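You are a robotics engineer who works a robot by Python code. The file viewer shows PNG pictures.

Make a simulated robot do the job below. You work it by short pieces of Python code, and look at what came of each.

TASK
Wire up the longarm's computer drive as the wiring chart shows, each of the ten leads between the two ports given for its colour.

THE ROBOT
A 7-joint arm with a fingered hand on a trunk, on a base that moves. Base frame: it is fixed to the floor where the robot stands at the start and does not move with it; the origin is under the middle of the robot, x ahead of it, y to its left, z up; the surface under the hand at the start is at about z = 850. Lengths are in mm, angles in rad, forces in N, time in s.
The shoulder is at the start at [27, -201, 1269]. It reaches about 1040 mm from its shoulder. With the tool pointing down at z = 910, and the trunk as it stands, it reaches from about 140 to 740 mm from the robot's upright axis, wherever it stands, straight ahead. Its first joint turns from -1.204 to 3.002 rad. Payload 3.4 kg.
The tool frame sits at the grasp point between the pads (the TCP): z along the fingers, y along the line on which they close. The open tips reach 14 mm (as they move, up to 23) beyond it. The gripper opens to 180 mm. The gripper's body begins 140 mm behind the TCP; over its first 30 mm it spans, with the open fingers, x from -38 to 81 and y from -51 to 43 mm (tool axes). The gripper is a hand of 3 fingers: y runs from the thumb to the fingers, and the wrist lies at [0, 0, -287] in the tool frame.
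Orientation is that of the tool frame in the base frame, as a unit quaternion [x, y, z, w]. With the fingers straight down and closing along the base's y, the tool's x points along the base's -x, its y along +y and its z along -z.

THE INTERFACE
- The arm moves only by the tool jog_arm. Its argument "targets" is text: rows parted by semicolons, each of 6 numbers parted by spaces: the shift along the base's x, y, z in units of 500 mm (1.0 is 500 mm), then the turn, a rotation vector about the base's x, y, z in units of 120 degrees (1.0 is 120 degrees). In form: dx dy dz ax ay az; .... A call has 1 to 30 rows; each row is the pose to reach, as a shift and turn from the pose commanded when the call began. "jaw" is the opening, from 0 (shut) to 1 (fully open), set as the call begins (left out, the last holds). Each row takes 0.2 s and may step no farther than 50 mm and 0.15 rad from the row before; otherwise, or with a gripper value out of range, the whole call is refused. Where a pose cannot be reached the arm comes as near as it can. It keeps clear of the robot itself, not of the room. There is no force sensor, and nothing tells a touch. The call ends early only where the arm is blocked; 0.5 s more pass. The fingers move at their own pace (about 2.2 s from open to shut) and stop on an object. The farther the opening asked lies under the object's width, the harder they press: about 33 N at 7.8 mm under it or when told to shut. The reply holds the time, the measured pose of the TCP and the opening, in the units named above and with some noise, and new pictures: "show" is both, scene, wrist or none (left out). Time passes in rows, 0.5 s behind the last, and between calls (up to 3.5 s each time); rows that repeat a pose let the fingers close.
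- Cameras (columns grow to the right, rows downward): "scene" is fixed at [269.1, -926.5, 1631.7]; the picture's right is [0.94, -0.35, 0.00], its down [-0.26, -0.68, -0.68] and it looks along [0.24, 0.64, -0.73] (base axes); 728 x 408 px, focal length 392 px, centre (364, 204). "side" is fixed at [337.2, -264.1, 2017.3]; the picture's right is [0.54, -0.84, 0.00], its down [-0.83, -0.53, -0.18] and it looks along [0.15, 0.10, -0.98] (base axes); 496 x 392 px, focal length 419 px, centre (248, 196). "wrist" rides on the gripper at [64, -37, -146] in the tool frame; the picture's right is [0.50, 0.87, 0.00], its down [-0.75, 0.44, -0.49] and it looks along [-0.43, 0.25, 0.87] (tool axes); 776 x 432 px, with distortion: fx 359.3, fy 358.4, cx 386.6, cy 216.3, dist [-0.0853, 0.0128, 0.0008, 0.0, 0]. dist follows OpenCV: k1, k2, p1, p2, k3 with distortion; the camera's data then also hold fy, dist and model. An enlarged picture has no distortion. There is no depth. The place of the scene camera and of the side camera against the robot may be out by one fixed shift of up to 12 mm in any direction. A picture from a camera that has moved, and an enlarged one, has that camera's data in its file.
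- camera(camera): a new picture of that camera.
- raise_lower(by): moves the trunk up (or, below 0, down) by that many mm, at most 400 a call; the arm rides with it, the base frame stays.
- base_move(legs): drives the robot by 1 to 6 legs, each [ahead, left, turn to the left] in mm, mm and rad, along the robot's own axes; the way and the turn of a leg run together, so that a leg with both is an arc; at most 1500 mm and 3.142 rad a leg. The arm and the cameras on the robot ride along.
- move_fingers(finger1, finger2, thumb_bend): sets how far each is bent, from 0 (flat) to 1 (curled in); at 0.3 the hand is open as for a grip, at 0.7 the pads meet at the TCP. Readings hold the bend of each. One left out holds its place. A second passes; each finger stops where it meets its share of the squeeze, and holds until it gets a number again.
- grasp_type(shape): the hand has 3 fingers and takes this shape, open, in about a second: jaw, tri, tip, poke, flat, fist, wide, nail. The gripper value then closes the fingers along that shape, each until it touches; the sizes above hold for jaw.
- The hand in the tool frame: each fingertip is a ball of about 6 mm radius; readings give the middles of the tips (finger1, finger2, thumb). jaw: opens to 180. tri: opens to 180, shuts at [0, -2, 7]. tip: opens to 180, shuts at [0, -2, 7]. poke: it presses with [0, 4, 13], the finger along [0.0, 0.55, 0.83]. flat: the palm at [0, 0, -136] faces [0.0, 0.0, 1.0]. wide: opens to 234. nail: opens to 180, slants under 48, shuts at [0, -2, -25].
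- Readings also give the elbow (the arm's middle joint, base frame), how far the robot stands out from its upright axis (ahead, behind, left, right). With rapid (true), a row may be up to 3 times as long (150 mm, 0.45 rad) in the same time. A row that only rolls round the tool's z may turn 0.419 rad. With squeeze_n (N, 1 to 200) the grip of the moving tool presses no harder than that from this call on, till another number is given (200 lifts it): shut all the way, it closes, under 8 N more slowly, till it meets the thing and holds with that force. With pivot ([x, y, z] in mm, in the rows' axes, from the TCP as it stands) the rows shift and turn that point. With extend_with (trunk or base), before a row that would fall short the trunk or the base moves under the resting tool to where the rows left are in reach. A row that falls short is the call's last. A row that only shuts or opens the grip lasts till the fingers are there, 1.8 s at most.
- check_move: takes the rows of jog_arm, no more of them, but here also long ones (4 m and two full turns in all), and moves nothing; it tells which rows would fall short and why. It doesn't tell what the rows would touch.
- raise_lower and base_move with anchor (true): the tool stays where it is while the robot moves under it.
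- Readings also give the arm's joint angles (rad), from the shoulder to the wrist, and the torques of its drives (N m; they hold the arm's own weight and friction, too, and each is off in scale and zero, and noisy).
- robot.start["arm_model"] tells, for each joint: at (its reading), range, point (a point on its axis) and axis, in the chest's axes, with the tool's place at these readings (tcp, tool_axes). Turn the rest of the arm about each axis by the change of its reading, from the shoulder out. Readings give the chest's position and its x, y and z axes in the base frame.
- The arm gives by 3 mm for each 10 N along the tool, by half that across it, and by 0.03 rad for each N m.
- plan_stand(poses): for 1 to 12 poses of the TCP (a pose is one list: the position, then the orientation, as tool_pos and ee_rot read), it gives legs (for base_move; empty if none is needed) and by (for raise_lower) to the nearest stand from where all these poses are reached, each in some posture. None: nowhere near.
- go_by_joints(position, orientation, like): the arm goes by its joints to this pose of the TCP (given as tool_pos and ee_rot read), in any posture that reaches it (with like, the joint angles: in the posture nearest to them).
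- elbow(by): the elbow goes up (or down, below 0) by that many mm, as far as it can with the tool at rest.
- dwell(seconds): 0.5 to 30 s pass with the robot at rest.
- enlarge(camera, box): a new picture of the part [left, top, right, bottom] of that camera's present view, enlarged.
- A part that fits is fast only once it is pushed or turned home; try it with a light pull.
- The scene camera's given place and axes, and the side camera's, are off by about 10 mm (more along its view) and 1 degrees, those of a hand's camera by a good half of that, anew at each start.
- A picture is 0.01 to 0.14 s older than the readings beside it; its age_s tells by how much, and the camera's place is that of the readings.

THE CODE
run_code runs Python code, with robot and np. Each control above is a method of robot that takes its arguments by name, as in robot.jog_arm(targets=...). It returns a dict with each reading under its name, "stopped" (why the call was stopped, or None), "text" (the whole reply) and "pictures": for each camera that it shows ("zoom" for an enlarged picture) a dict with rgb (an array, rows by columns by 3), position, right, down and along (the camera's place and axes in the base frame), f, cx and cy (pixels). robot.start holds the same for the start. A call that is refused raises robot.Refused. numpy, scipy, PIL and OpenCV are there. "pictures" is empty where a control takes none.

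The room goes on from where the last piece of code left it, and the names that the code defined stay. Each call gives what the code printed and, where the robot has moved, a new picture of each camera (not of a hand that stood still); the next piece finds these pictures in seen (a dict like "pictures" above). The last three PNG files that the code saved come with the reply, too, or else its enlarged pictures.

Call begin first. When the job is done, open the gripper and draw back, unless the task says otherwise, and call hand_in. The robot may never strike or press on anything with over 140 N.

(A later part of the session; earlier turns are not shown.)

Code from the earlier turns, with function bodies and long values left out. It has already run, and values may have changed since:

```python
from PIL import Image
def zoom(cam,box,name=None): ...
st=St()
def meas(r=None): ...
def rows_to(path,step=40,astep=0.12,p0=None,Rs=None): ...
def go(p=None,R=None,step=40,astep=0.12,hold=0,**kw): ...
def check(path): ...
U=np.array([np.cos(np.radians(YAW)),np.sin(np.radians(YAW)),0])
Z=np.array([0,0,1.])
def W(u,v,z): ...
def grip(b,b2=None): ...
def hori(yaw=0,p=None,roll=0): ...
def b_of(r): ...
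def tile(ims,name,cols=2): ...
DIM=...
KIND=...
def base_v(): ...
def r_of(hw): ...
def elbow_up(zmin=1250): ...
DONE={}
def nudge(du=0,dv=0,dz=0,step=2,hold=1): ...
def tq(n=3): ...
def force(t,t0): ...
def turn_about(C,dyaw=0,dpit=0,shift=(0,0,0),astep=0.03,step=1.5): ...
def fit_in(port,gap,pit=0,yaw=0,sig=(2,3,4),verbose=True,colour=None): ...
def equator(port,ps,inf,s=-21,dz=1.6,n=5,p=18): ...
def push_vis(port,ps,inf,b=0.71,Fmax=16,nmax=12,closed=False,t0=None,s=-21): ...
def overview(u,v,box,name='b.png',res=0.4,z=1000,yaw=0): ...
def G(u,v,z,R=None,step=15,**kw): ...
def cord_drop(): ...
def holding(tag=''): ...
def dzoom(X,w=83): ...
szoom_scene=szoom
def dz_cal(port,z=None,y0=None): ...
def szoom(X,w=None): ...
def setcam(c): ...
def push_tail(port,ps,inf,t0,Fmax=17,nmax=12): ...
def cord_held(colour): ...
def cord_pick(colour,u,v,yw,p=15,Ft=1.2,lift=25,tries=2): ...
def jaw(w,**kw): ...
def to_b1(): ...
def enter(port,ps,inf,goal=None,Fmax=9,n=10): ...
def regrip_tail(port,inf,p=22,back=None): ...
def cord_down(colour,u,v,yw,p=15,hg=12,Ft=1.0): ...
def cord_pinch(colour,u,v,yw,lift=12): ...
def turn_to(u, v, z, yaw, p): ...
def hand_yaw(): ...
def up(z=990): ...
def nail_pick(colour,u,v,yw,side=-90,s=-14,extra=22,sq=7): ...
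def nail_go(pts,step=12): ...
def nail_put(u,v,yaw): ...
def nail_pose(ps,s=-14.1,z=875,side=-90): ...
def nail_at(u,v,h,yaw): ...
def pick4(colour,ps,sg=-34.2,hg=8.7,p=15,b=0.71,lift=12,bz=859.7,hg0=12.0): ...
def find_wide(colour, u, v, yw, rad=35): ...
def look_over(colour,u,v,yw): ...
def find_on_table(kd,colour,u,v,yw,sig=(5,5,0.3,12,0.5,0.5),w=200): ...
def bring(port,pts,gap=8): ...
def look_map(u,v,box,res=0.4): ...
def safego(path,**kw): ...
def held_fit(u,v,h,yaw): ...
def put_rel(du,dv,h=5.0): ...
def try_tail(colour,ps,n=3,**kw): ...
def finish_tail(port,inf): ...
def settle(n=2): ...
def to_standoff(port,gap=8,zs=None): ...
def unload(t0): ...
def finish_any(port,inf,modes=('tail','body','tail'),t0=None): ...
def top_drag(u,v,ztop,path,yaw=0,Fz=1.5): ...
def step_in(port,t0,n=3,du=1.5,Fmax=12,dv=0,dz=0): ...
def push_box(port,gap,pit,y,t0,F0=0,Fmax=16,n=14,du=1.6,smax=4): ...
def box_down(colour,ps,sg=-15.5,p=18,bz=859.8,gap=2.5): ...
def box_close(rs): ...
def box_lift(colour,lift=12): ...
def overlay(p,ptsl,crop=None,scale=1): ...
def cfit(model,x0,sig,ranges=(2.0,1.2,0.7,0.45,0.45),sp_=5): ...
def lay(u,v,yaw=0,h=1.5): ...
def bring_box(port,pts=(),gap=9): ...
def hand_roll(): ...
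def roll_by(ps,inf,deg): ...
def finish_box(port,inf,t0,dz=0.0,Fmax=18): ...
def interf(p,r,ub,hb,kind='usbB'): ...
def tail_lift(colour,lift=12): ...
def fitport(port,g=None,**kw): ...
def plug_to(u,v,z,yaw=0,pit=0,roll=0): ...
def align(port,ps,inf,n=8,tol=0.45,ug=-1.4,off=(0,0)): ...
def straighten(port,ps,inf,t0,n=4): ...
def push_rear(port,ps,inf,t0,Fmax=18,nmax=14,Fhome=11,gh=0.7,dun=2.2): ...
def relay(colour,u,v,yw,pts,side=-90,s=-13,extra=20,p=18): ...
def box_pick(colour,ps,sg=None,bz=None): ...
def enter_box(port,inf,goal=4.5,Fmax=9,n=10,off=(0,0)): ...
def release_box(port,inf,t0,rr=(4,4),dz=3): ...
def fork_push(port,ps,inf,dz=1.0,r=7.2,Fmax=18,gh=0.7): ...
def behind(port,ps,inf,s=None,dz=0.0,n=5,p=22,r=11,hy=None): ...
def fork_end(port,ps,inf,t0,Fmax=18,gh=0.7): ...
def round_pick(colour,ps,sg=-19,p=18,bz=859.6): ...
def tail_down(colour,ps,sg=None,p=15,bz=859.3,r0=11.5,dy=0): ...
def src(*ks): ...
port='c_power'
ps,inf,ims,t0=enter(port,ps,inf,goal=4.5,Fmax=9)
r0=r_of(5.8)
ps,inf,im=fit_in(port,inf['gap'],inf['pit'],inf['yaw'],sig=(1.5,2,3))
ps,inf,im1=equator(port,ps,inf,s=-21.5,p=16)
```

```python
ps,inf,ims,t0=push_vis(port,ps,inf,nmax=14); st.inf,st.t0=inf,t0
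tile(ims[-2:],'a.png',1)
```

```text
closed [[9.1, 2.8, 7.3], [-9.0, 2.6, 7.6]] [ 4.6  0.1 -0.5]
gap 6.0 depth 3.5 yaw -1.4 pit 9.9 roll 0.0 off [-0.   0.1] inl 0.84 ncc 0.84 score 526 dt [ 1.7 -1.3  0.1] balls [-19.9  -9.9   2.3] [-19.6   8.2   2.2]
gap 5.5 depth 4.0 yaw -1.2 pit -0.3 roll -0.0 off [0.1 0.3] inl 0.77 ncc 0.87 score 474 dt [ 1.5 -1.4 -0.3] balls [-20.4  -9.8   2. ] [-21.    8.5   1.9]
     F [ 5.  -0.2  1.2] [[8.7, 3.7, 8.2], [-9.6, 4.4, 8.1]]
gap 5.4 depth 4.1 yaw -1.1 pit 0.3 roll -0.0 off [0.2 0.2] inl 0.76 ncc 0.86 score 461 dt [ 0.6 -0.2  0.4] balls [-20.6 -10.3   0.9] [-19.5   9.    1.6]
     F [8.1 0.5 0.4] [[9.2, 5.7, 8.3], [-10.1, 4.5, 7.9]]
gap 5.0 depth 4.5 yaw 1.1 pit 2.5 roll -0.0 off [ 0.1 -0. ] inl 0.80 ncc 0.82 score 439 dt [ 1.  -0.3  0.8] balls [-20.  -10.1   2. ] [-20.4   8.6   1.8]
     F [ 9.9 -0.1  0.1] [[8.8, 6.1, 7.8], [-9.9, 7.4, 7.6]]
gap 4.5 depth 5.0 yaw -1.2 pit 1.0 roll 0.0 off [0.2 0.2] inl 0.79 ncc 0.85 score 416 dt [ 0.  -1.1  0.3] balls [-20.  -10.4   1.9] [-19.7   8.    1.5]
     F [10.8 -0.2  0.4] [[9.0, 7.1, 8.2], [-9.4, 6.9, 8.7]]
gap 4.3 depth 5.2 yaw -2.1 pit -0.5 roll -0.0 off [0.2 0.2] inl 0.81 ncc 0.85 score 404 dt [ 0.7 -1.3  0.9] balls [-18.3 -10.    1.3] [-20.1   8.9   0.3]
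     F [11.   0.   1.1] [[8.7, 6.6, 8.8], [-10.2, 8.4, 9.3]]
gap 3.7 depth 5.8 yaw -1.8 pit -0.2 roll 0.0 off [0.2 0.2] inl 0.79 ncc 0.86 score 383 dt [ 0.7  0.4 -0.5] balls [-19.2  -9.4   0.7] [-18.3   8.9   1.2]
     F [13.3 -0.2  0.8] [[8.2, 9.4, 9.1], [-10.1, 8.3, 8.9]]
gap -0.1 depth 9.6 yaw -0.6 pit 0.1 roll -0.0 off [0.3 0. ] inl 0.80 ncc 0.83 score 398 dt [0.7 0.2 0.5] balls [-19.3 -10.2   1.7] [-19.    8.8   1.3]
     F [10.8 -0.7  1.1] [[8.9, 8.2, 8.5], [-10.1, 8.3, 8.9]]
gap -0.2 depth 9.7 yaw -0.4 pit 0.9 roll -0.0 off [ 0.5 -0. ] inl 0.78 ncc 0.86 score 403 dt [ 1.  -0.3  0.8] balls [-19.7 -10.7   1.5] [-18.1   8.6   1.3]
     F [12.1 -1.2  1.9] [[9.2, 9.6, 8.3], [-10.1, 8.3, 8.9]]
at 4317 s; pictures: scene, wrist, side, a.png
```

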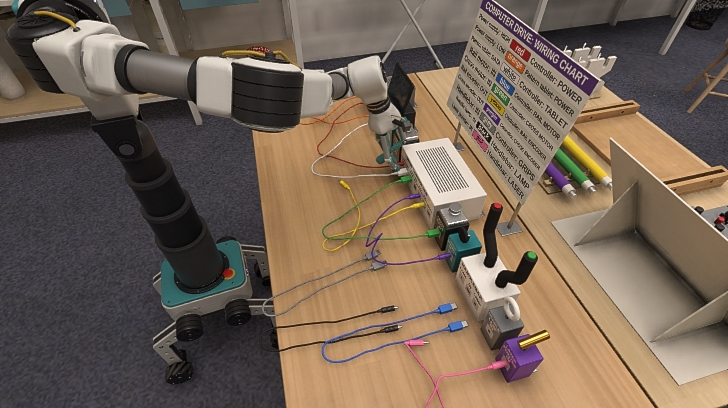

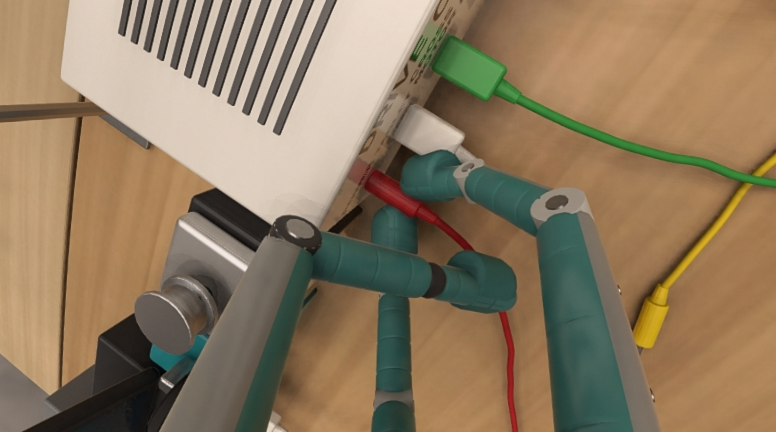

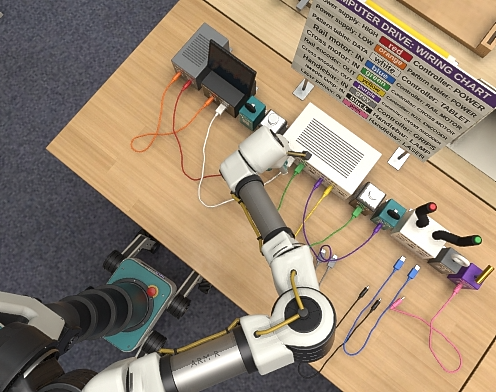

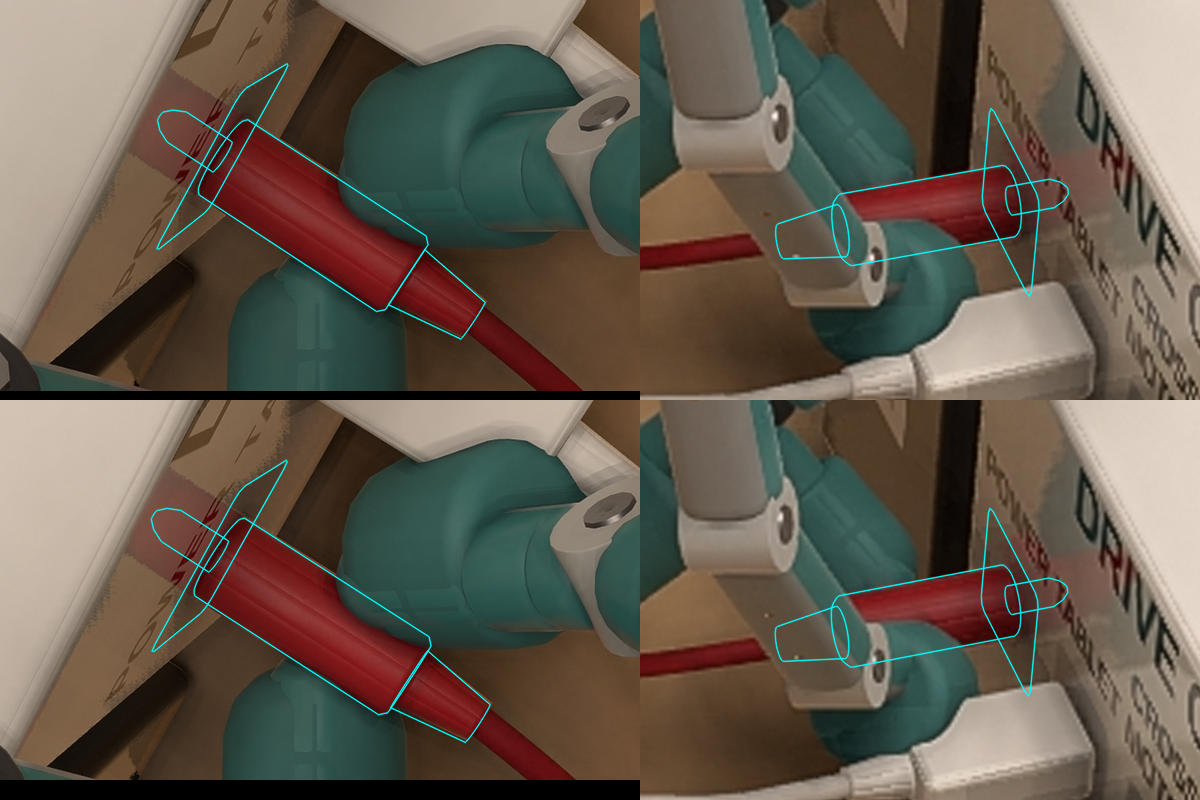

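```python
def let_go2(port,t0,rr=(3.5,3.5),pull=True):
    d=DIM[KIND[st.colour]]; F=force(tq(1),t0)
    for k in range(7):
        du=float(np.clip((F[0]+(3 if pull else -3))*0.55,1.5,5)); nudge(-du,0,-0.15*du,step=2.5,hold=0); F=force(tq(2),t0)
        if F[0]<(-1.5 if pull else 4): break
    print('  pull',F.round(1)); r0=r_of(d['hw'])
    grip(b_of(r0+rr[0]),b_of(r0+rr[1])); go(st.p+Z*16-U*3,step=4); go(st.p-U*15+Z*8,hori(0,22),step=6,hold=1)
    return fit_in(port,0.3,0,0,sig=(1.5,1.5,1.5))
ps,inf,im=let_go2(port,t0,rr=(1.0,3.0)); DONE[port]='red'
grip(b_of(20))
p2,i2,im2=fit_in('c_tablet',0.3,0,0,sig=(1.5,1.5,1.5),colour='white')
tile([im,im2],'a.png',1)
```

```text
pull [-2.  -1.3  3.5]
gap -0.1 depth 9.6 yaw 0.6 pit -1.2 roll -0.0 off [0.1 0.1] inl 0.88 ncc 0.90 score 653 dt [ 0.3 -0.   0.7] balls [-45.3 -15.5  24.3] [-45.2  12.9  24. ]
gap 0.4 depth 8.5 yaw 0.9 pit 1.1 roll 1.8 off [-0.2 -0.2] inl 0.86 ncc 0.74 score 758 dt [0.3 0.  0.4] balls [-46.5  14.1  24.2] [-46.3  51.7  24.5]
at 4327 s; pictures: scene, wrist, side, a.png
```

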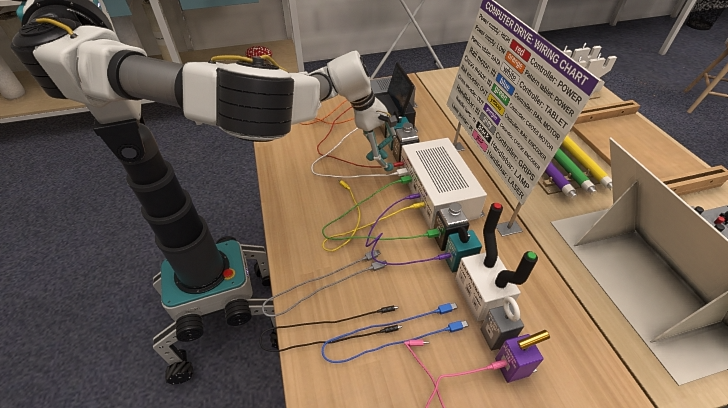

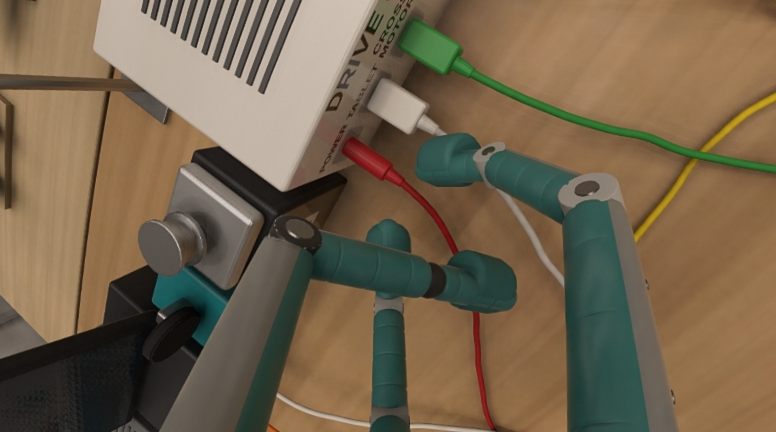

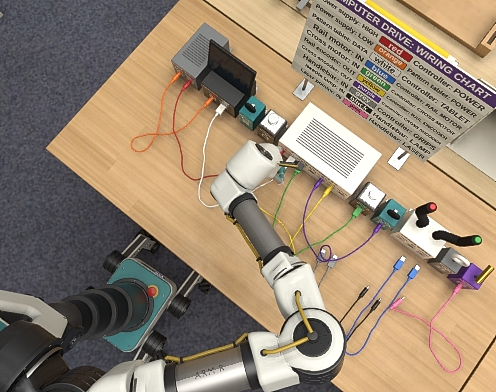

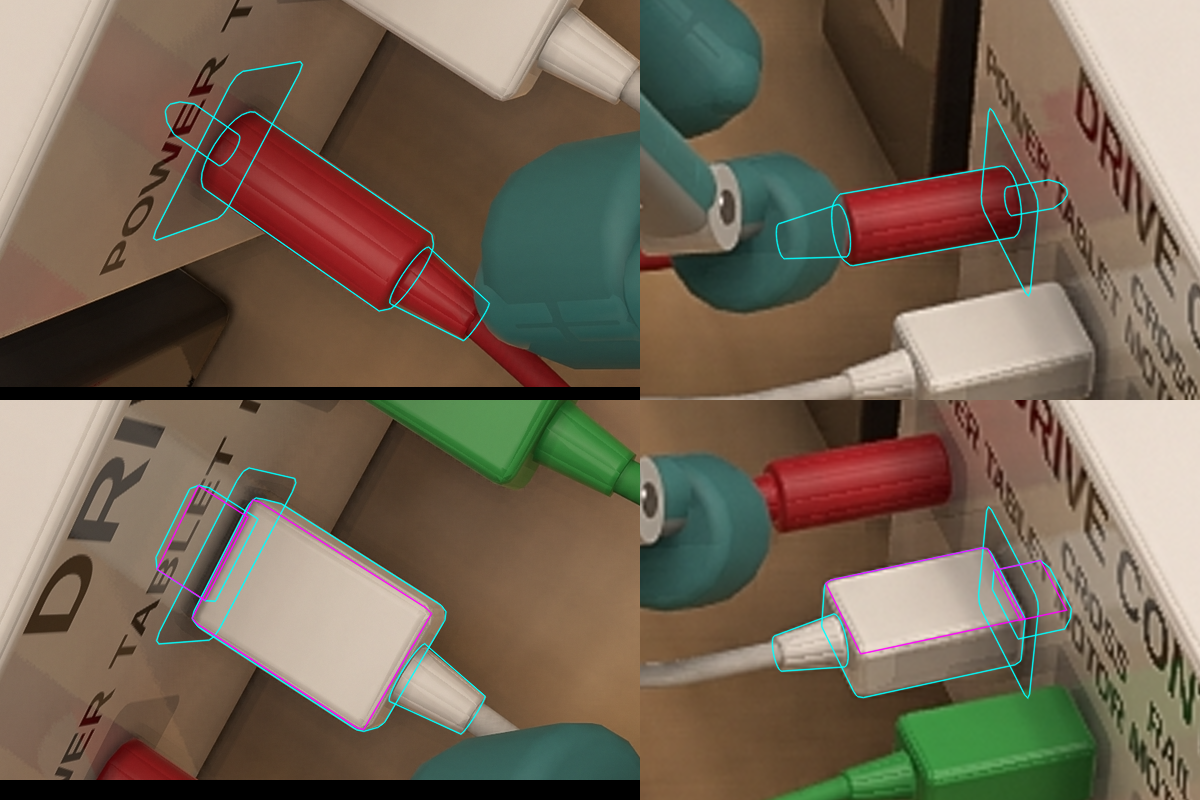

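```python
go(st.p+Z*40-U*30,step=15)
overview(-190,-190,(10,-400,60,-420),'b.png',res=0.5,z=1050)
```

```text
at 4333 s; pictures: scene, wrist, side, b.png
```

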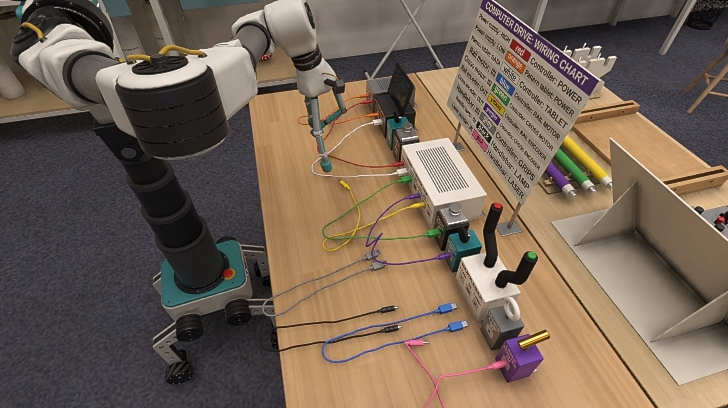

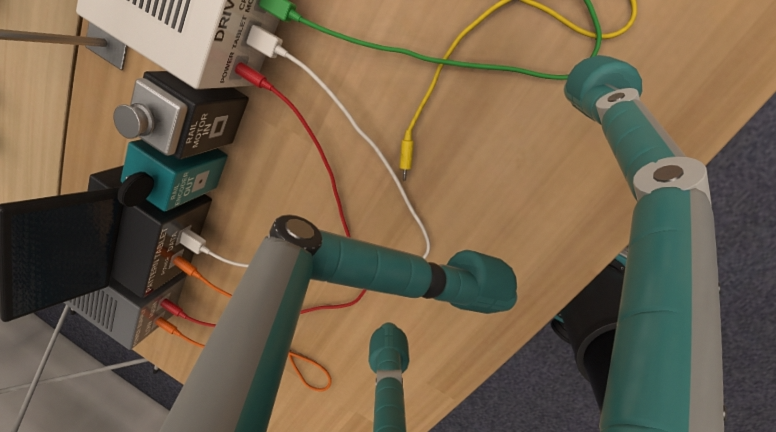

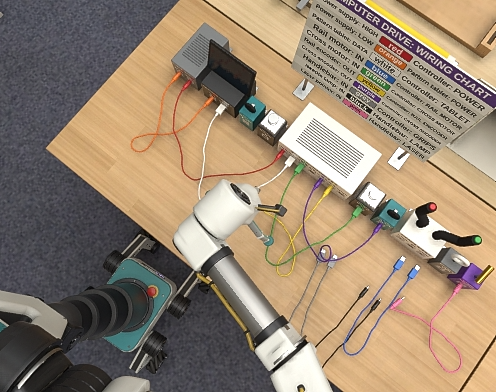

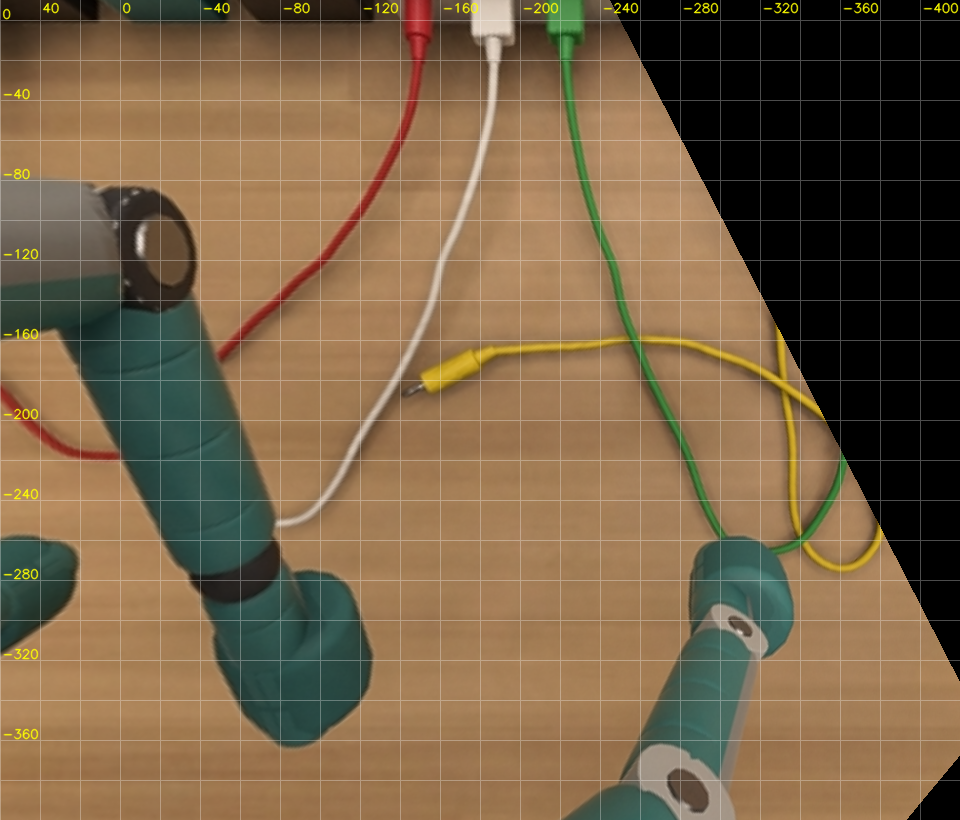

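```python
overview(-240,-330,(-20,-340,-200,-520),'b.png',res=0.35,z=1000)
a=szoom_scene(W(-190,-340,855),130)
Image.fromarray(a['rgb']).save('a.png')
for j in robot.start['arm_model']['joints'] if isinstance(robot.start['arm_model'],dict) and 'joints' in robot.start['arm_model'] else []: print(j['range'])
print(st.last['joint angles'],base_v())
```

```text
[1.881, 1.553, -2.047, 2.463, 1.204, -1.321, -2.089] (array([-699.01,   -5.64]), -0.003)
at 4337 s; pictures: scene, wrist, side, b.png, a.png
```

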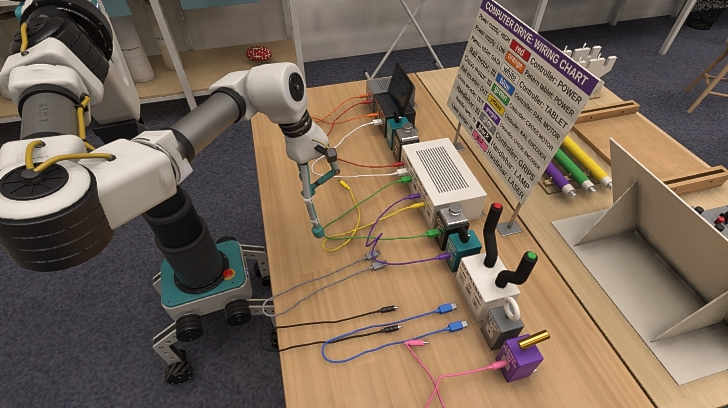

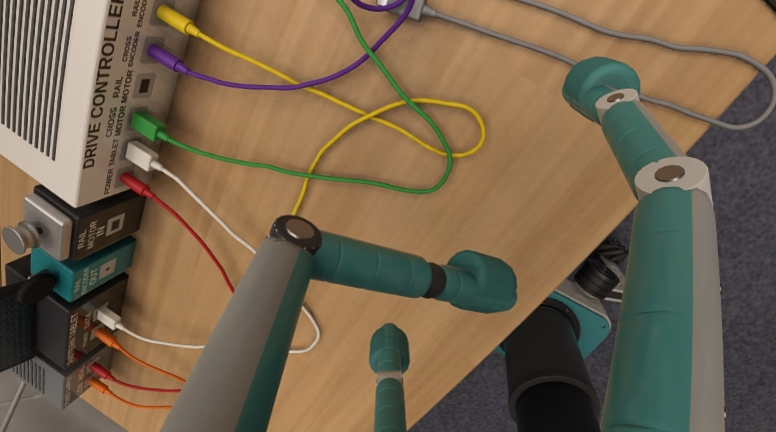

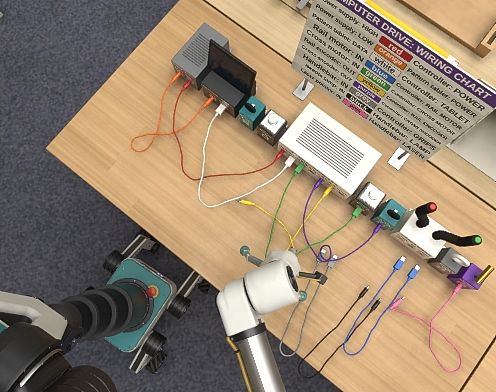

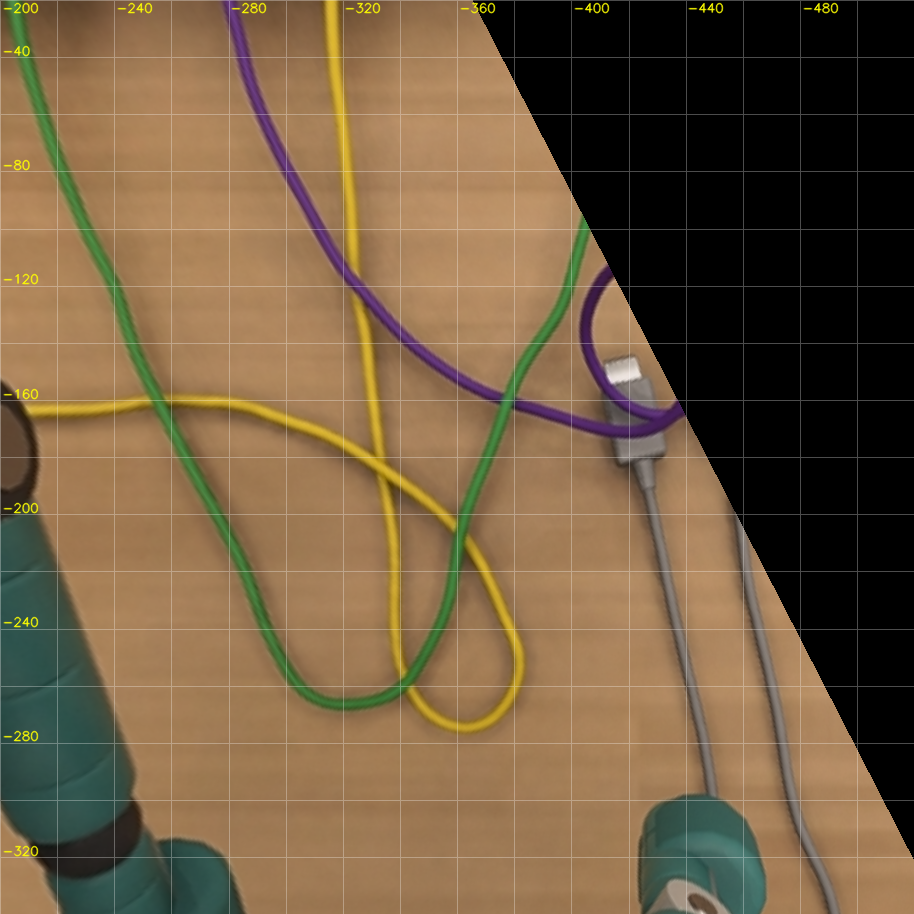

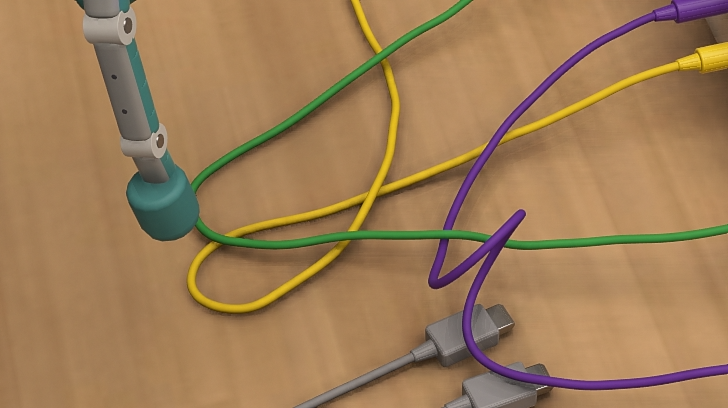

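```python
G(-200,-200,1020,hori(0,15),step=30); elbow_up(1300)
ok=nail_pick('yellow',-181,-152,113,side=-90,s=-14,extra=18); print(ok)
tile(st.dbg,'a.png',3)
```

```text
[-198. -208. 1023.] elbow [190.3, -474.5, 1364.8] j [ 1.92  1.14 -2.06  2.42  1.26 -1.3  -1.73] [[82.9, 48.2, 6.7], [-83.0, 47.2, 7.5]] None
yellow at [-183.6 -153.6  855.8] yaw 116.2 inl 0.71 score 374
nail down 857.5 [-0.3  0.6 -1.6] shut [[6.7, 7.4, -26.0], [-8.7, 6.7, -26.1], [0.4, -12.8, -25.4]] lifted [[6.7, 7.4, -26.0], [-8.7, 6.7, -26.1], [0.4, -12.8, -25.4]] 12.1
True
at 4363 s; pictures: scene, wrist, side
```

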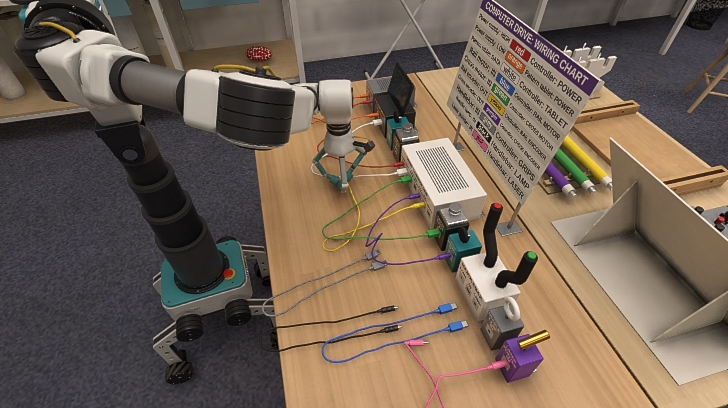

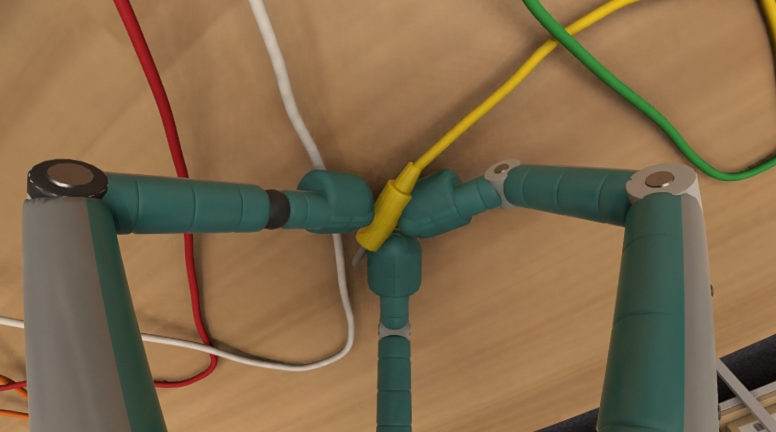

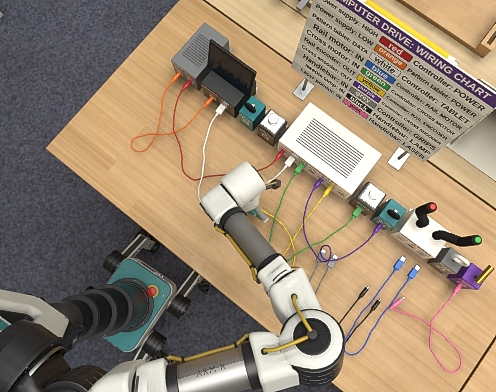

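```python
ims=[]
for q in [(-175,-130,50,100),(-160,-70,60,90),(-150,-20,60,80)]:
    nail_go([q],step=10); ims.append(szoom_scene(W(-170,-270,860),200))
tile(ims,'a.png',2)
```

```text
[-177. -149.  882.] 12.1 [ 1.69  0.81 -2.1   2.04  1.43 -1.13 -1.98]
[-166.  -90.  892.] 12.0 [ 1.66  0.68 -2.03  1.97  1.46 -1.16 -1.74]
[-156.  -38.  895.] 12.0 [ 1.68  0.55 -2.01  1.91  1.51 -1.18 -1.52]
at 4368 s; pictures: scene, wrist, side, a.png
```

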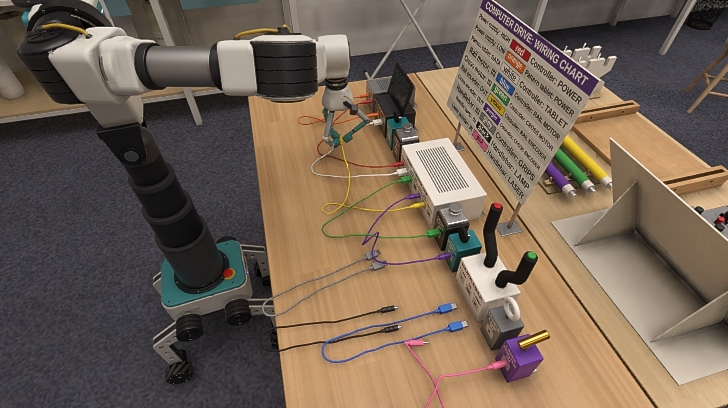

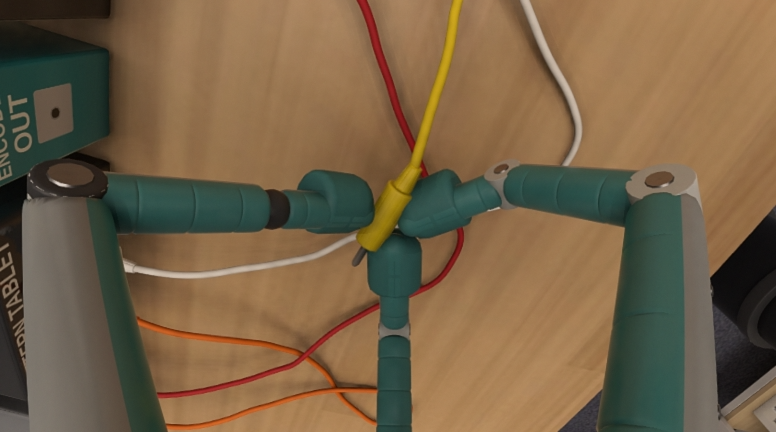

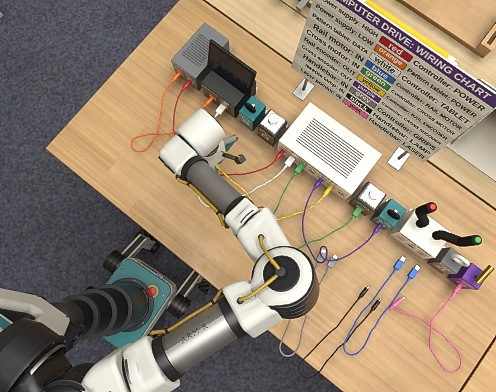

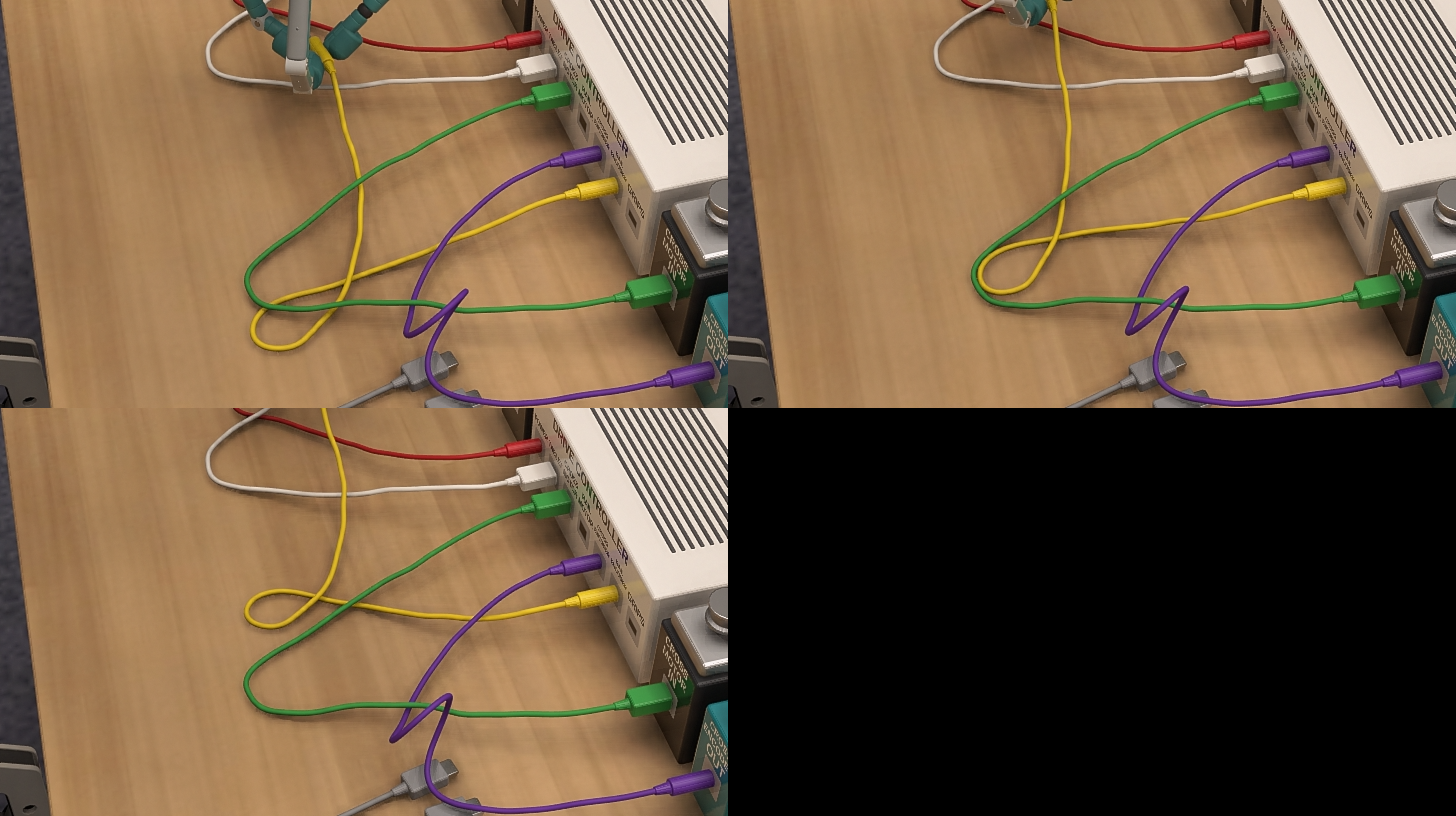

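```python
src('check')
for yw in (45,55,65,75,85):
    for (u,v) in ((-105,-50),):
        t=check(rows_to([(W(u,v,900),hori(yw,16)),(W(u,v,866),hori(yw,16))],150,0.45)[:30]); print(yw,u,v,t[:140])
```

```text
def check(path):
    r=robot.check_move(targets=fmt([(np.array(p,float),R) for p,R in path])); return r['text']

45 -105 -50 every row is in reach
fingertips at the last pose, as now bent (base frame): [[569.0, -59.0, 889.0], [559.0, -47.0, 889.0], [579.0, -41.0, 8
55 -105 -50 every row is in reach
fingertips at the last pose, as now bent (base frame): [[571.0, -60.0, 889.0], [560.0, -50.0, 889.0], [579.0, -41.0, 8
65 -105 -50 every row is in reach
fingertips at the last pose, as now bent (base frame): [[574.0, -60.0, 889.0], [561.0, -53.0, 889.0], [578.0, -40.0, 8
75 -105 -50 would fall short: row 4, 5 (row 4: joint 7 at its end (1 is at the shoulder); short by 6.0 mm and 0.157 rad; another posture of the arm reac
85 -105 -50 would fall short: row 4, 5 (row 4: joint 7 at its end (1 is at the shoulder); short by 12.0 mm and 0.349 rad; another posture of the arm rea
at 4368 s; pictures: scene, wrist, side
```

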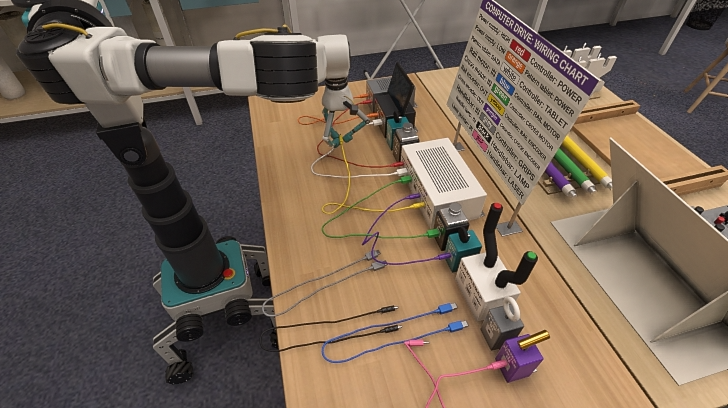

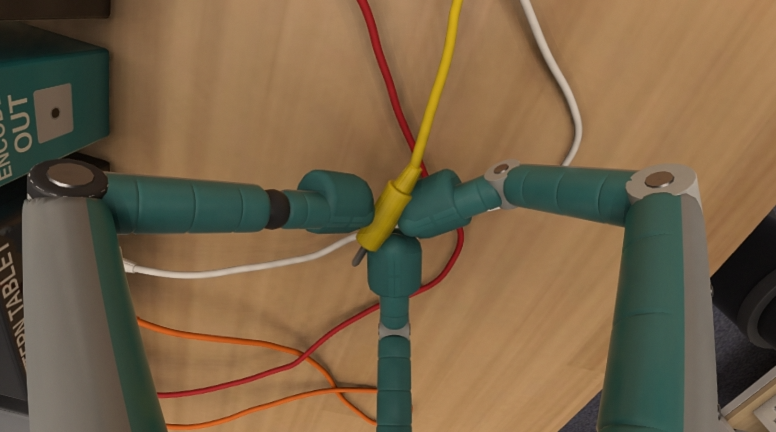

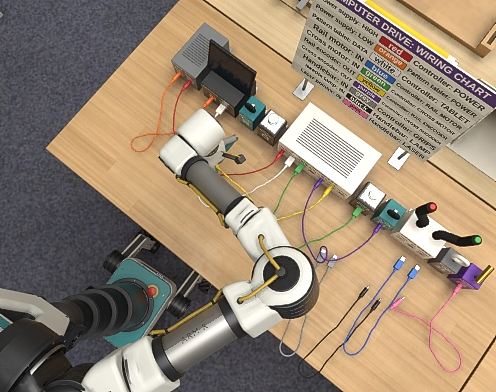

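```python
ims=[]
for q in [(-170,-30,140,70),(-175,-10,200,60)]:
    nail_go([q],step=10); ims.append(szoom_scene(W(-170,-200,900),260))
tile(ims,'a.png',2)
```

```text
[-178.  -46.  973.] 12.0 [ 1.8   0.62 -1.95  2.04  1.62 -1.27 -1.33]
[-186.  -27. 1032.] 12.0 [ 1.9   0.59 -1.88  2.04  1.74 -1.34 -1.14]
at 4372 s; pictures: scene, wrist, side, a.png
```

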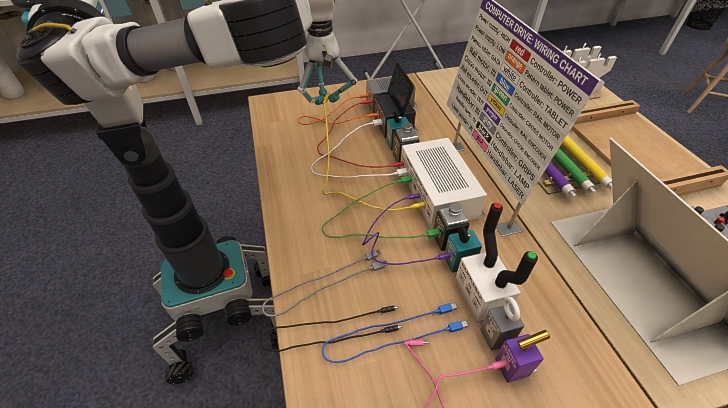

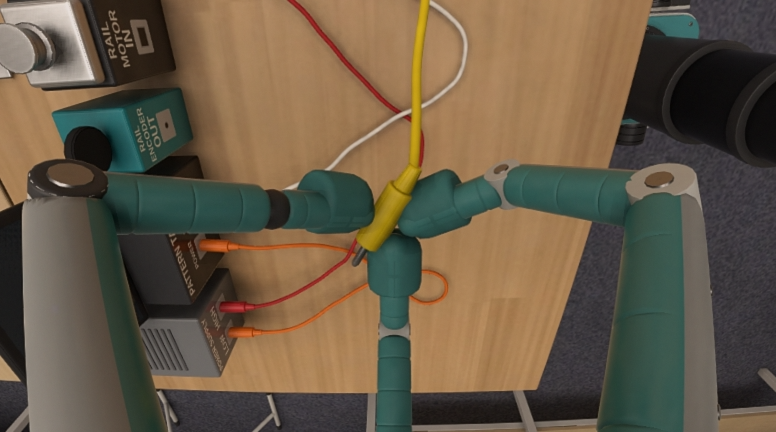

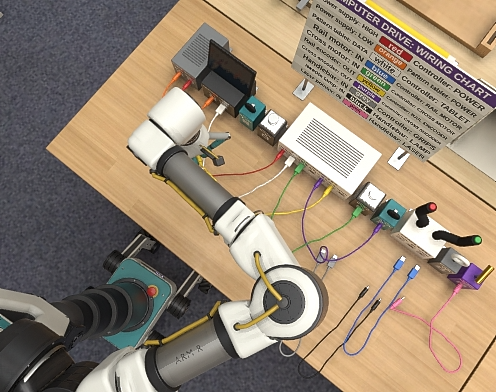

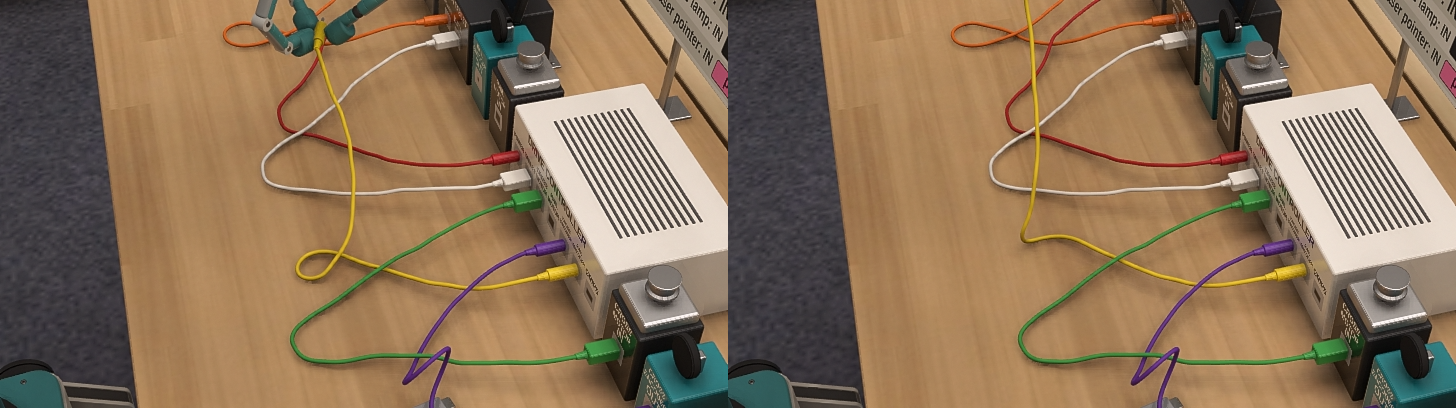

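```python
ims=[]
for q in [(-120,0,185,40),(-100,10,130,25),(-95,5,80,20),(-92,-10,40,20)]:
    nail_go([q],step=10); ims.append(szoom_scene(W(-170,-200,900),260))
tile(ims,'a.png',2)
```

```text
[-133.  -12. 1019.] 12.0 [ 1.86  0.5  -1.9   1.84  1.75 -1.32 -0.9 ]
[-113.    2.  965.] 12.0 [ 1.78  0.43 -1.95  1.74  1.69 -1.25 -0.65]
[-109.   -2.  913.] 12.1 [ 1.69  0.42 -1.99  1.69  1.63 -1.18 -0.58]
[-106.  -15.  874.] 12.1 [ 1.63  0.43 -2.02  1.67  1.57 -1.14 -0.6 ]
at 4379 s; pictures: scene, wrist, side, a.png
```

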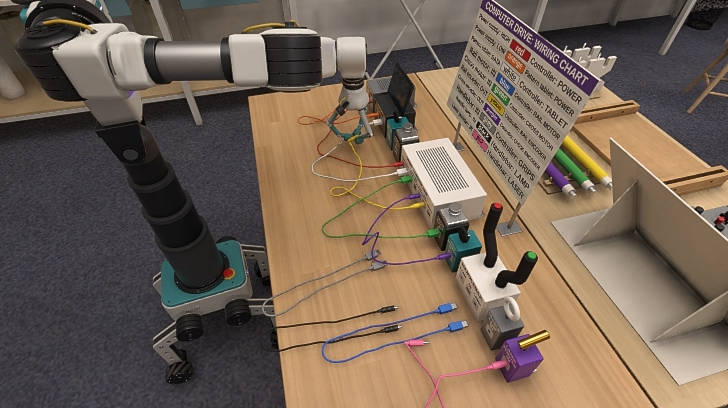

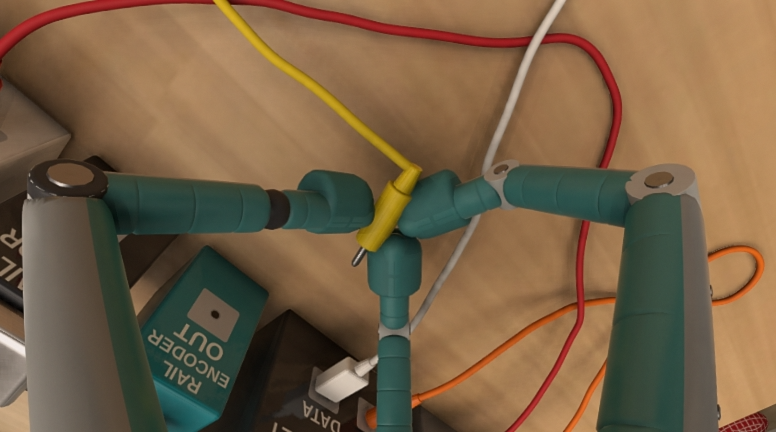

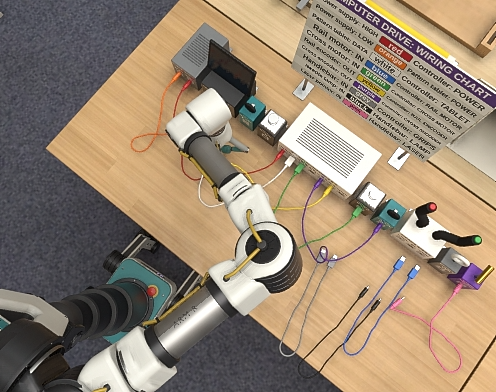

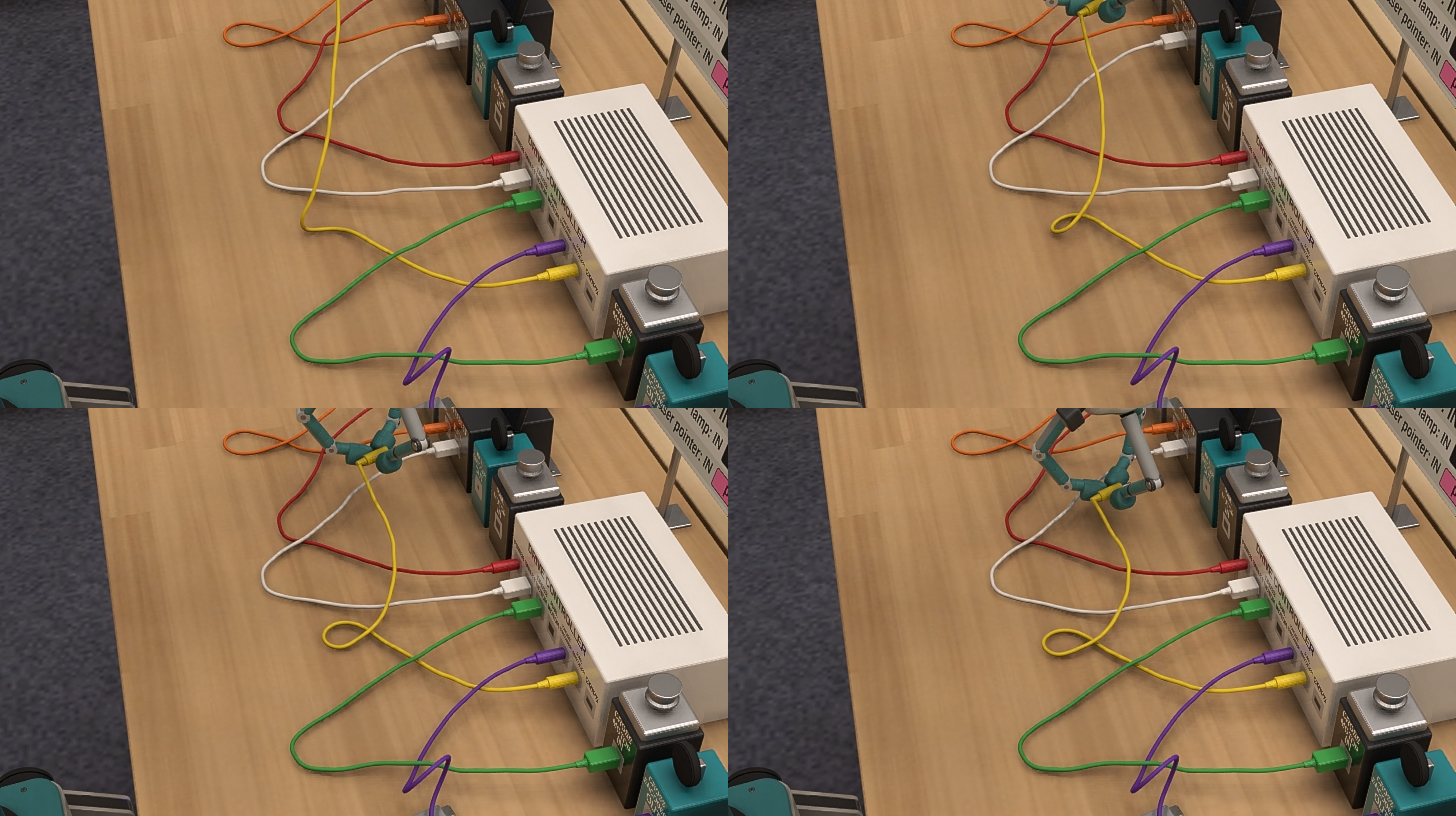

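```python
nail_go([(-80,-25,30,30),(-68,-30,25,30)],step=6)
a=szoom_scene(W(-100,-100,880),200); b=dzoom(W(-90,-80,880),160)
tile([a,b],'a.png',2)
```

```text
[-81. -38. 858.] 12.1 [ 1.6   0.44 -2.03  1.58  1.59 -1.12 -0.87]
at 4381 s; pictures: scene, wrist, side, a.png
```

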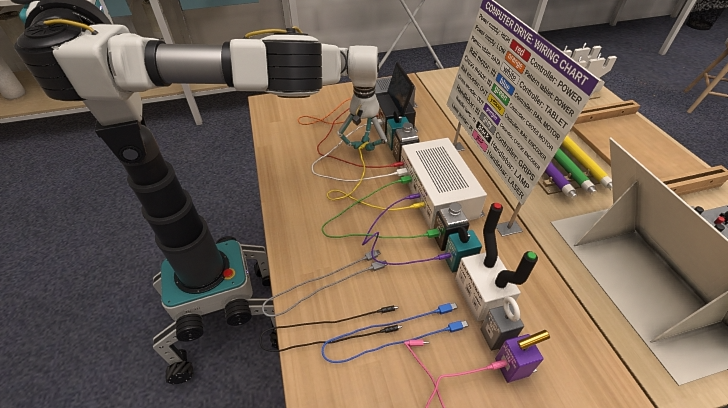

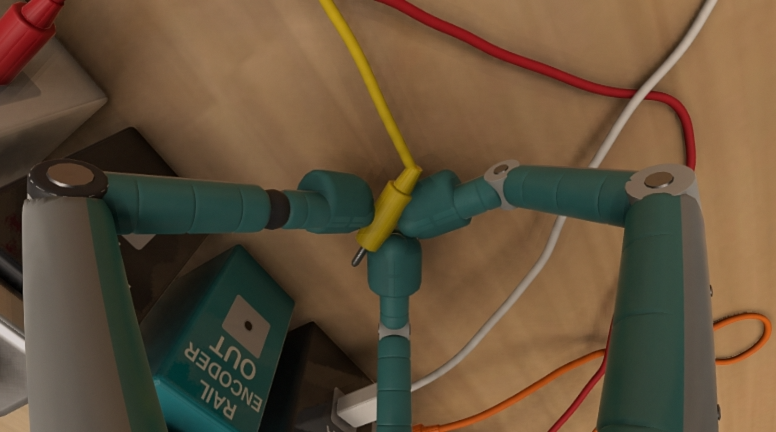

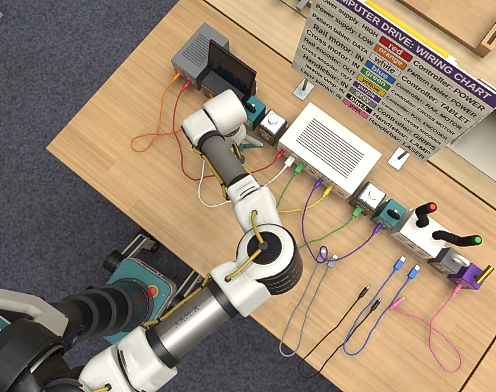

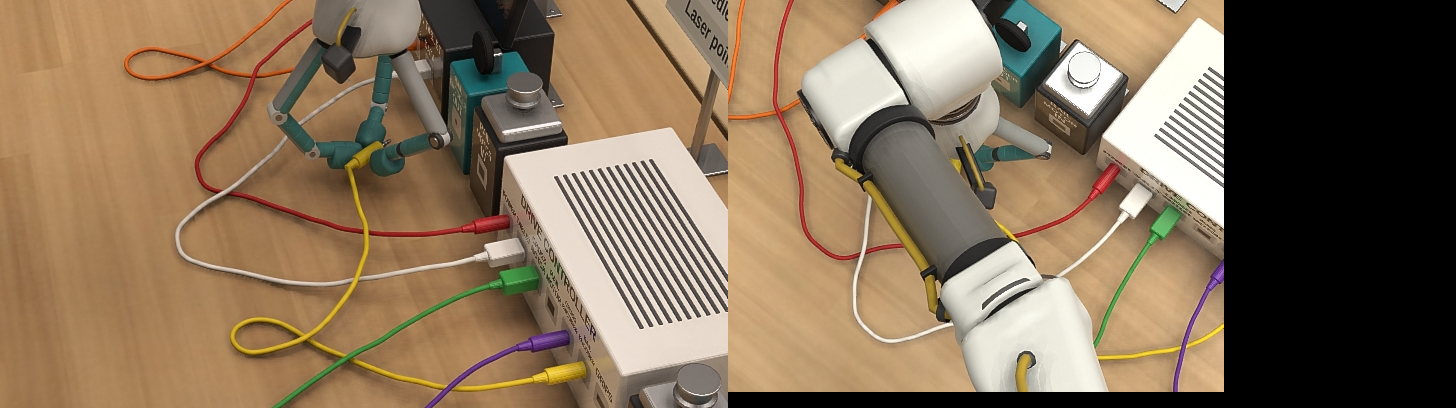

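```python
nail_go([(-62,-5,22,30)],step=5)
a=zoom('wrist',[200,0,580,270])
nail_put(-60,-8,30)
b=zoom('wrist',[200,30,580,300])
tile([a,b],'a.png',2)
```

```text
[-77. -12. 854.] 12.1 [ 1.58  0.37 -2.01  1.52  1.59 -1.13 -0.86]
at 4388 s; pictures: scene, wrist, side, a.png
```

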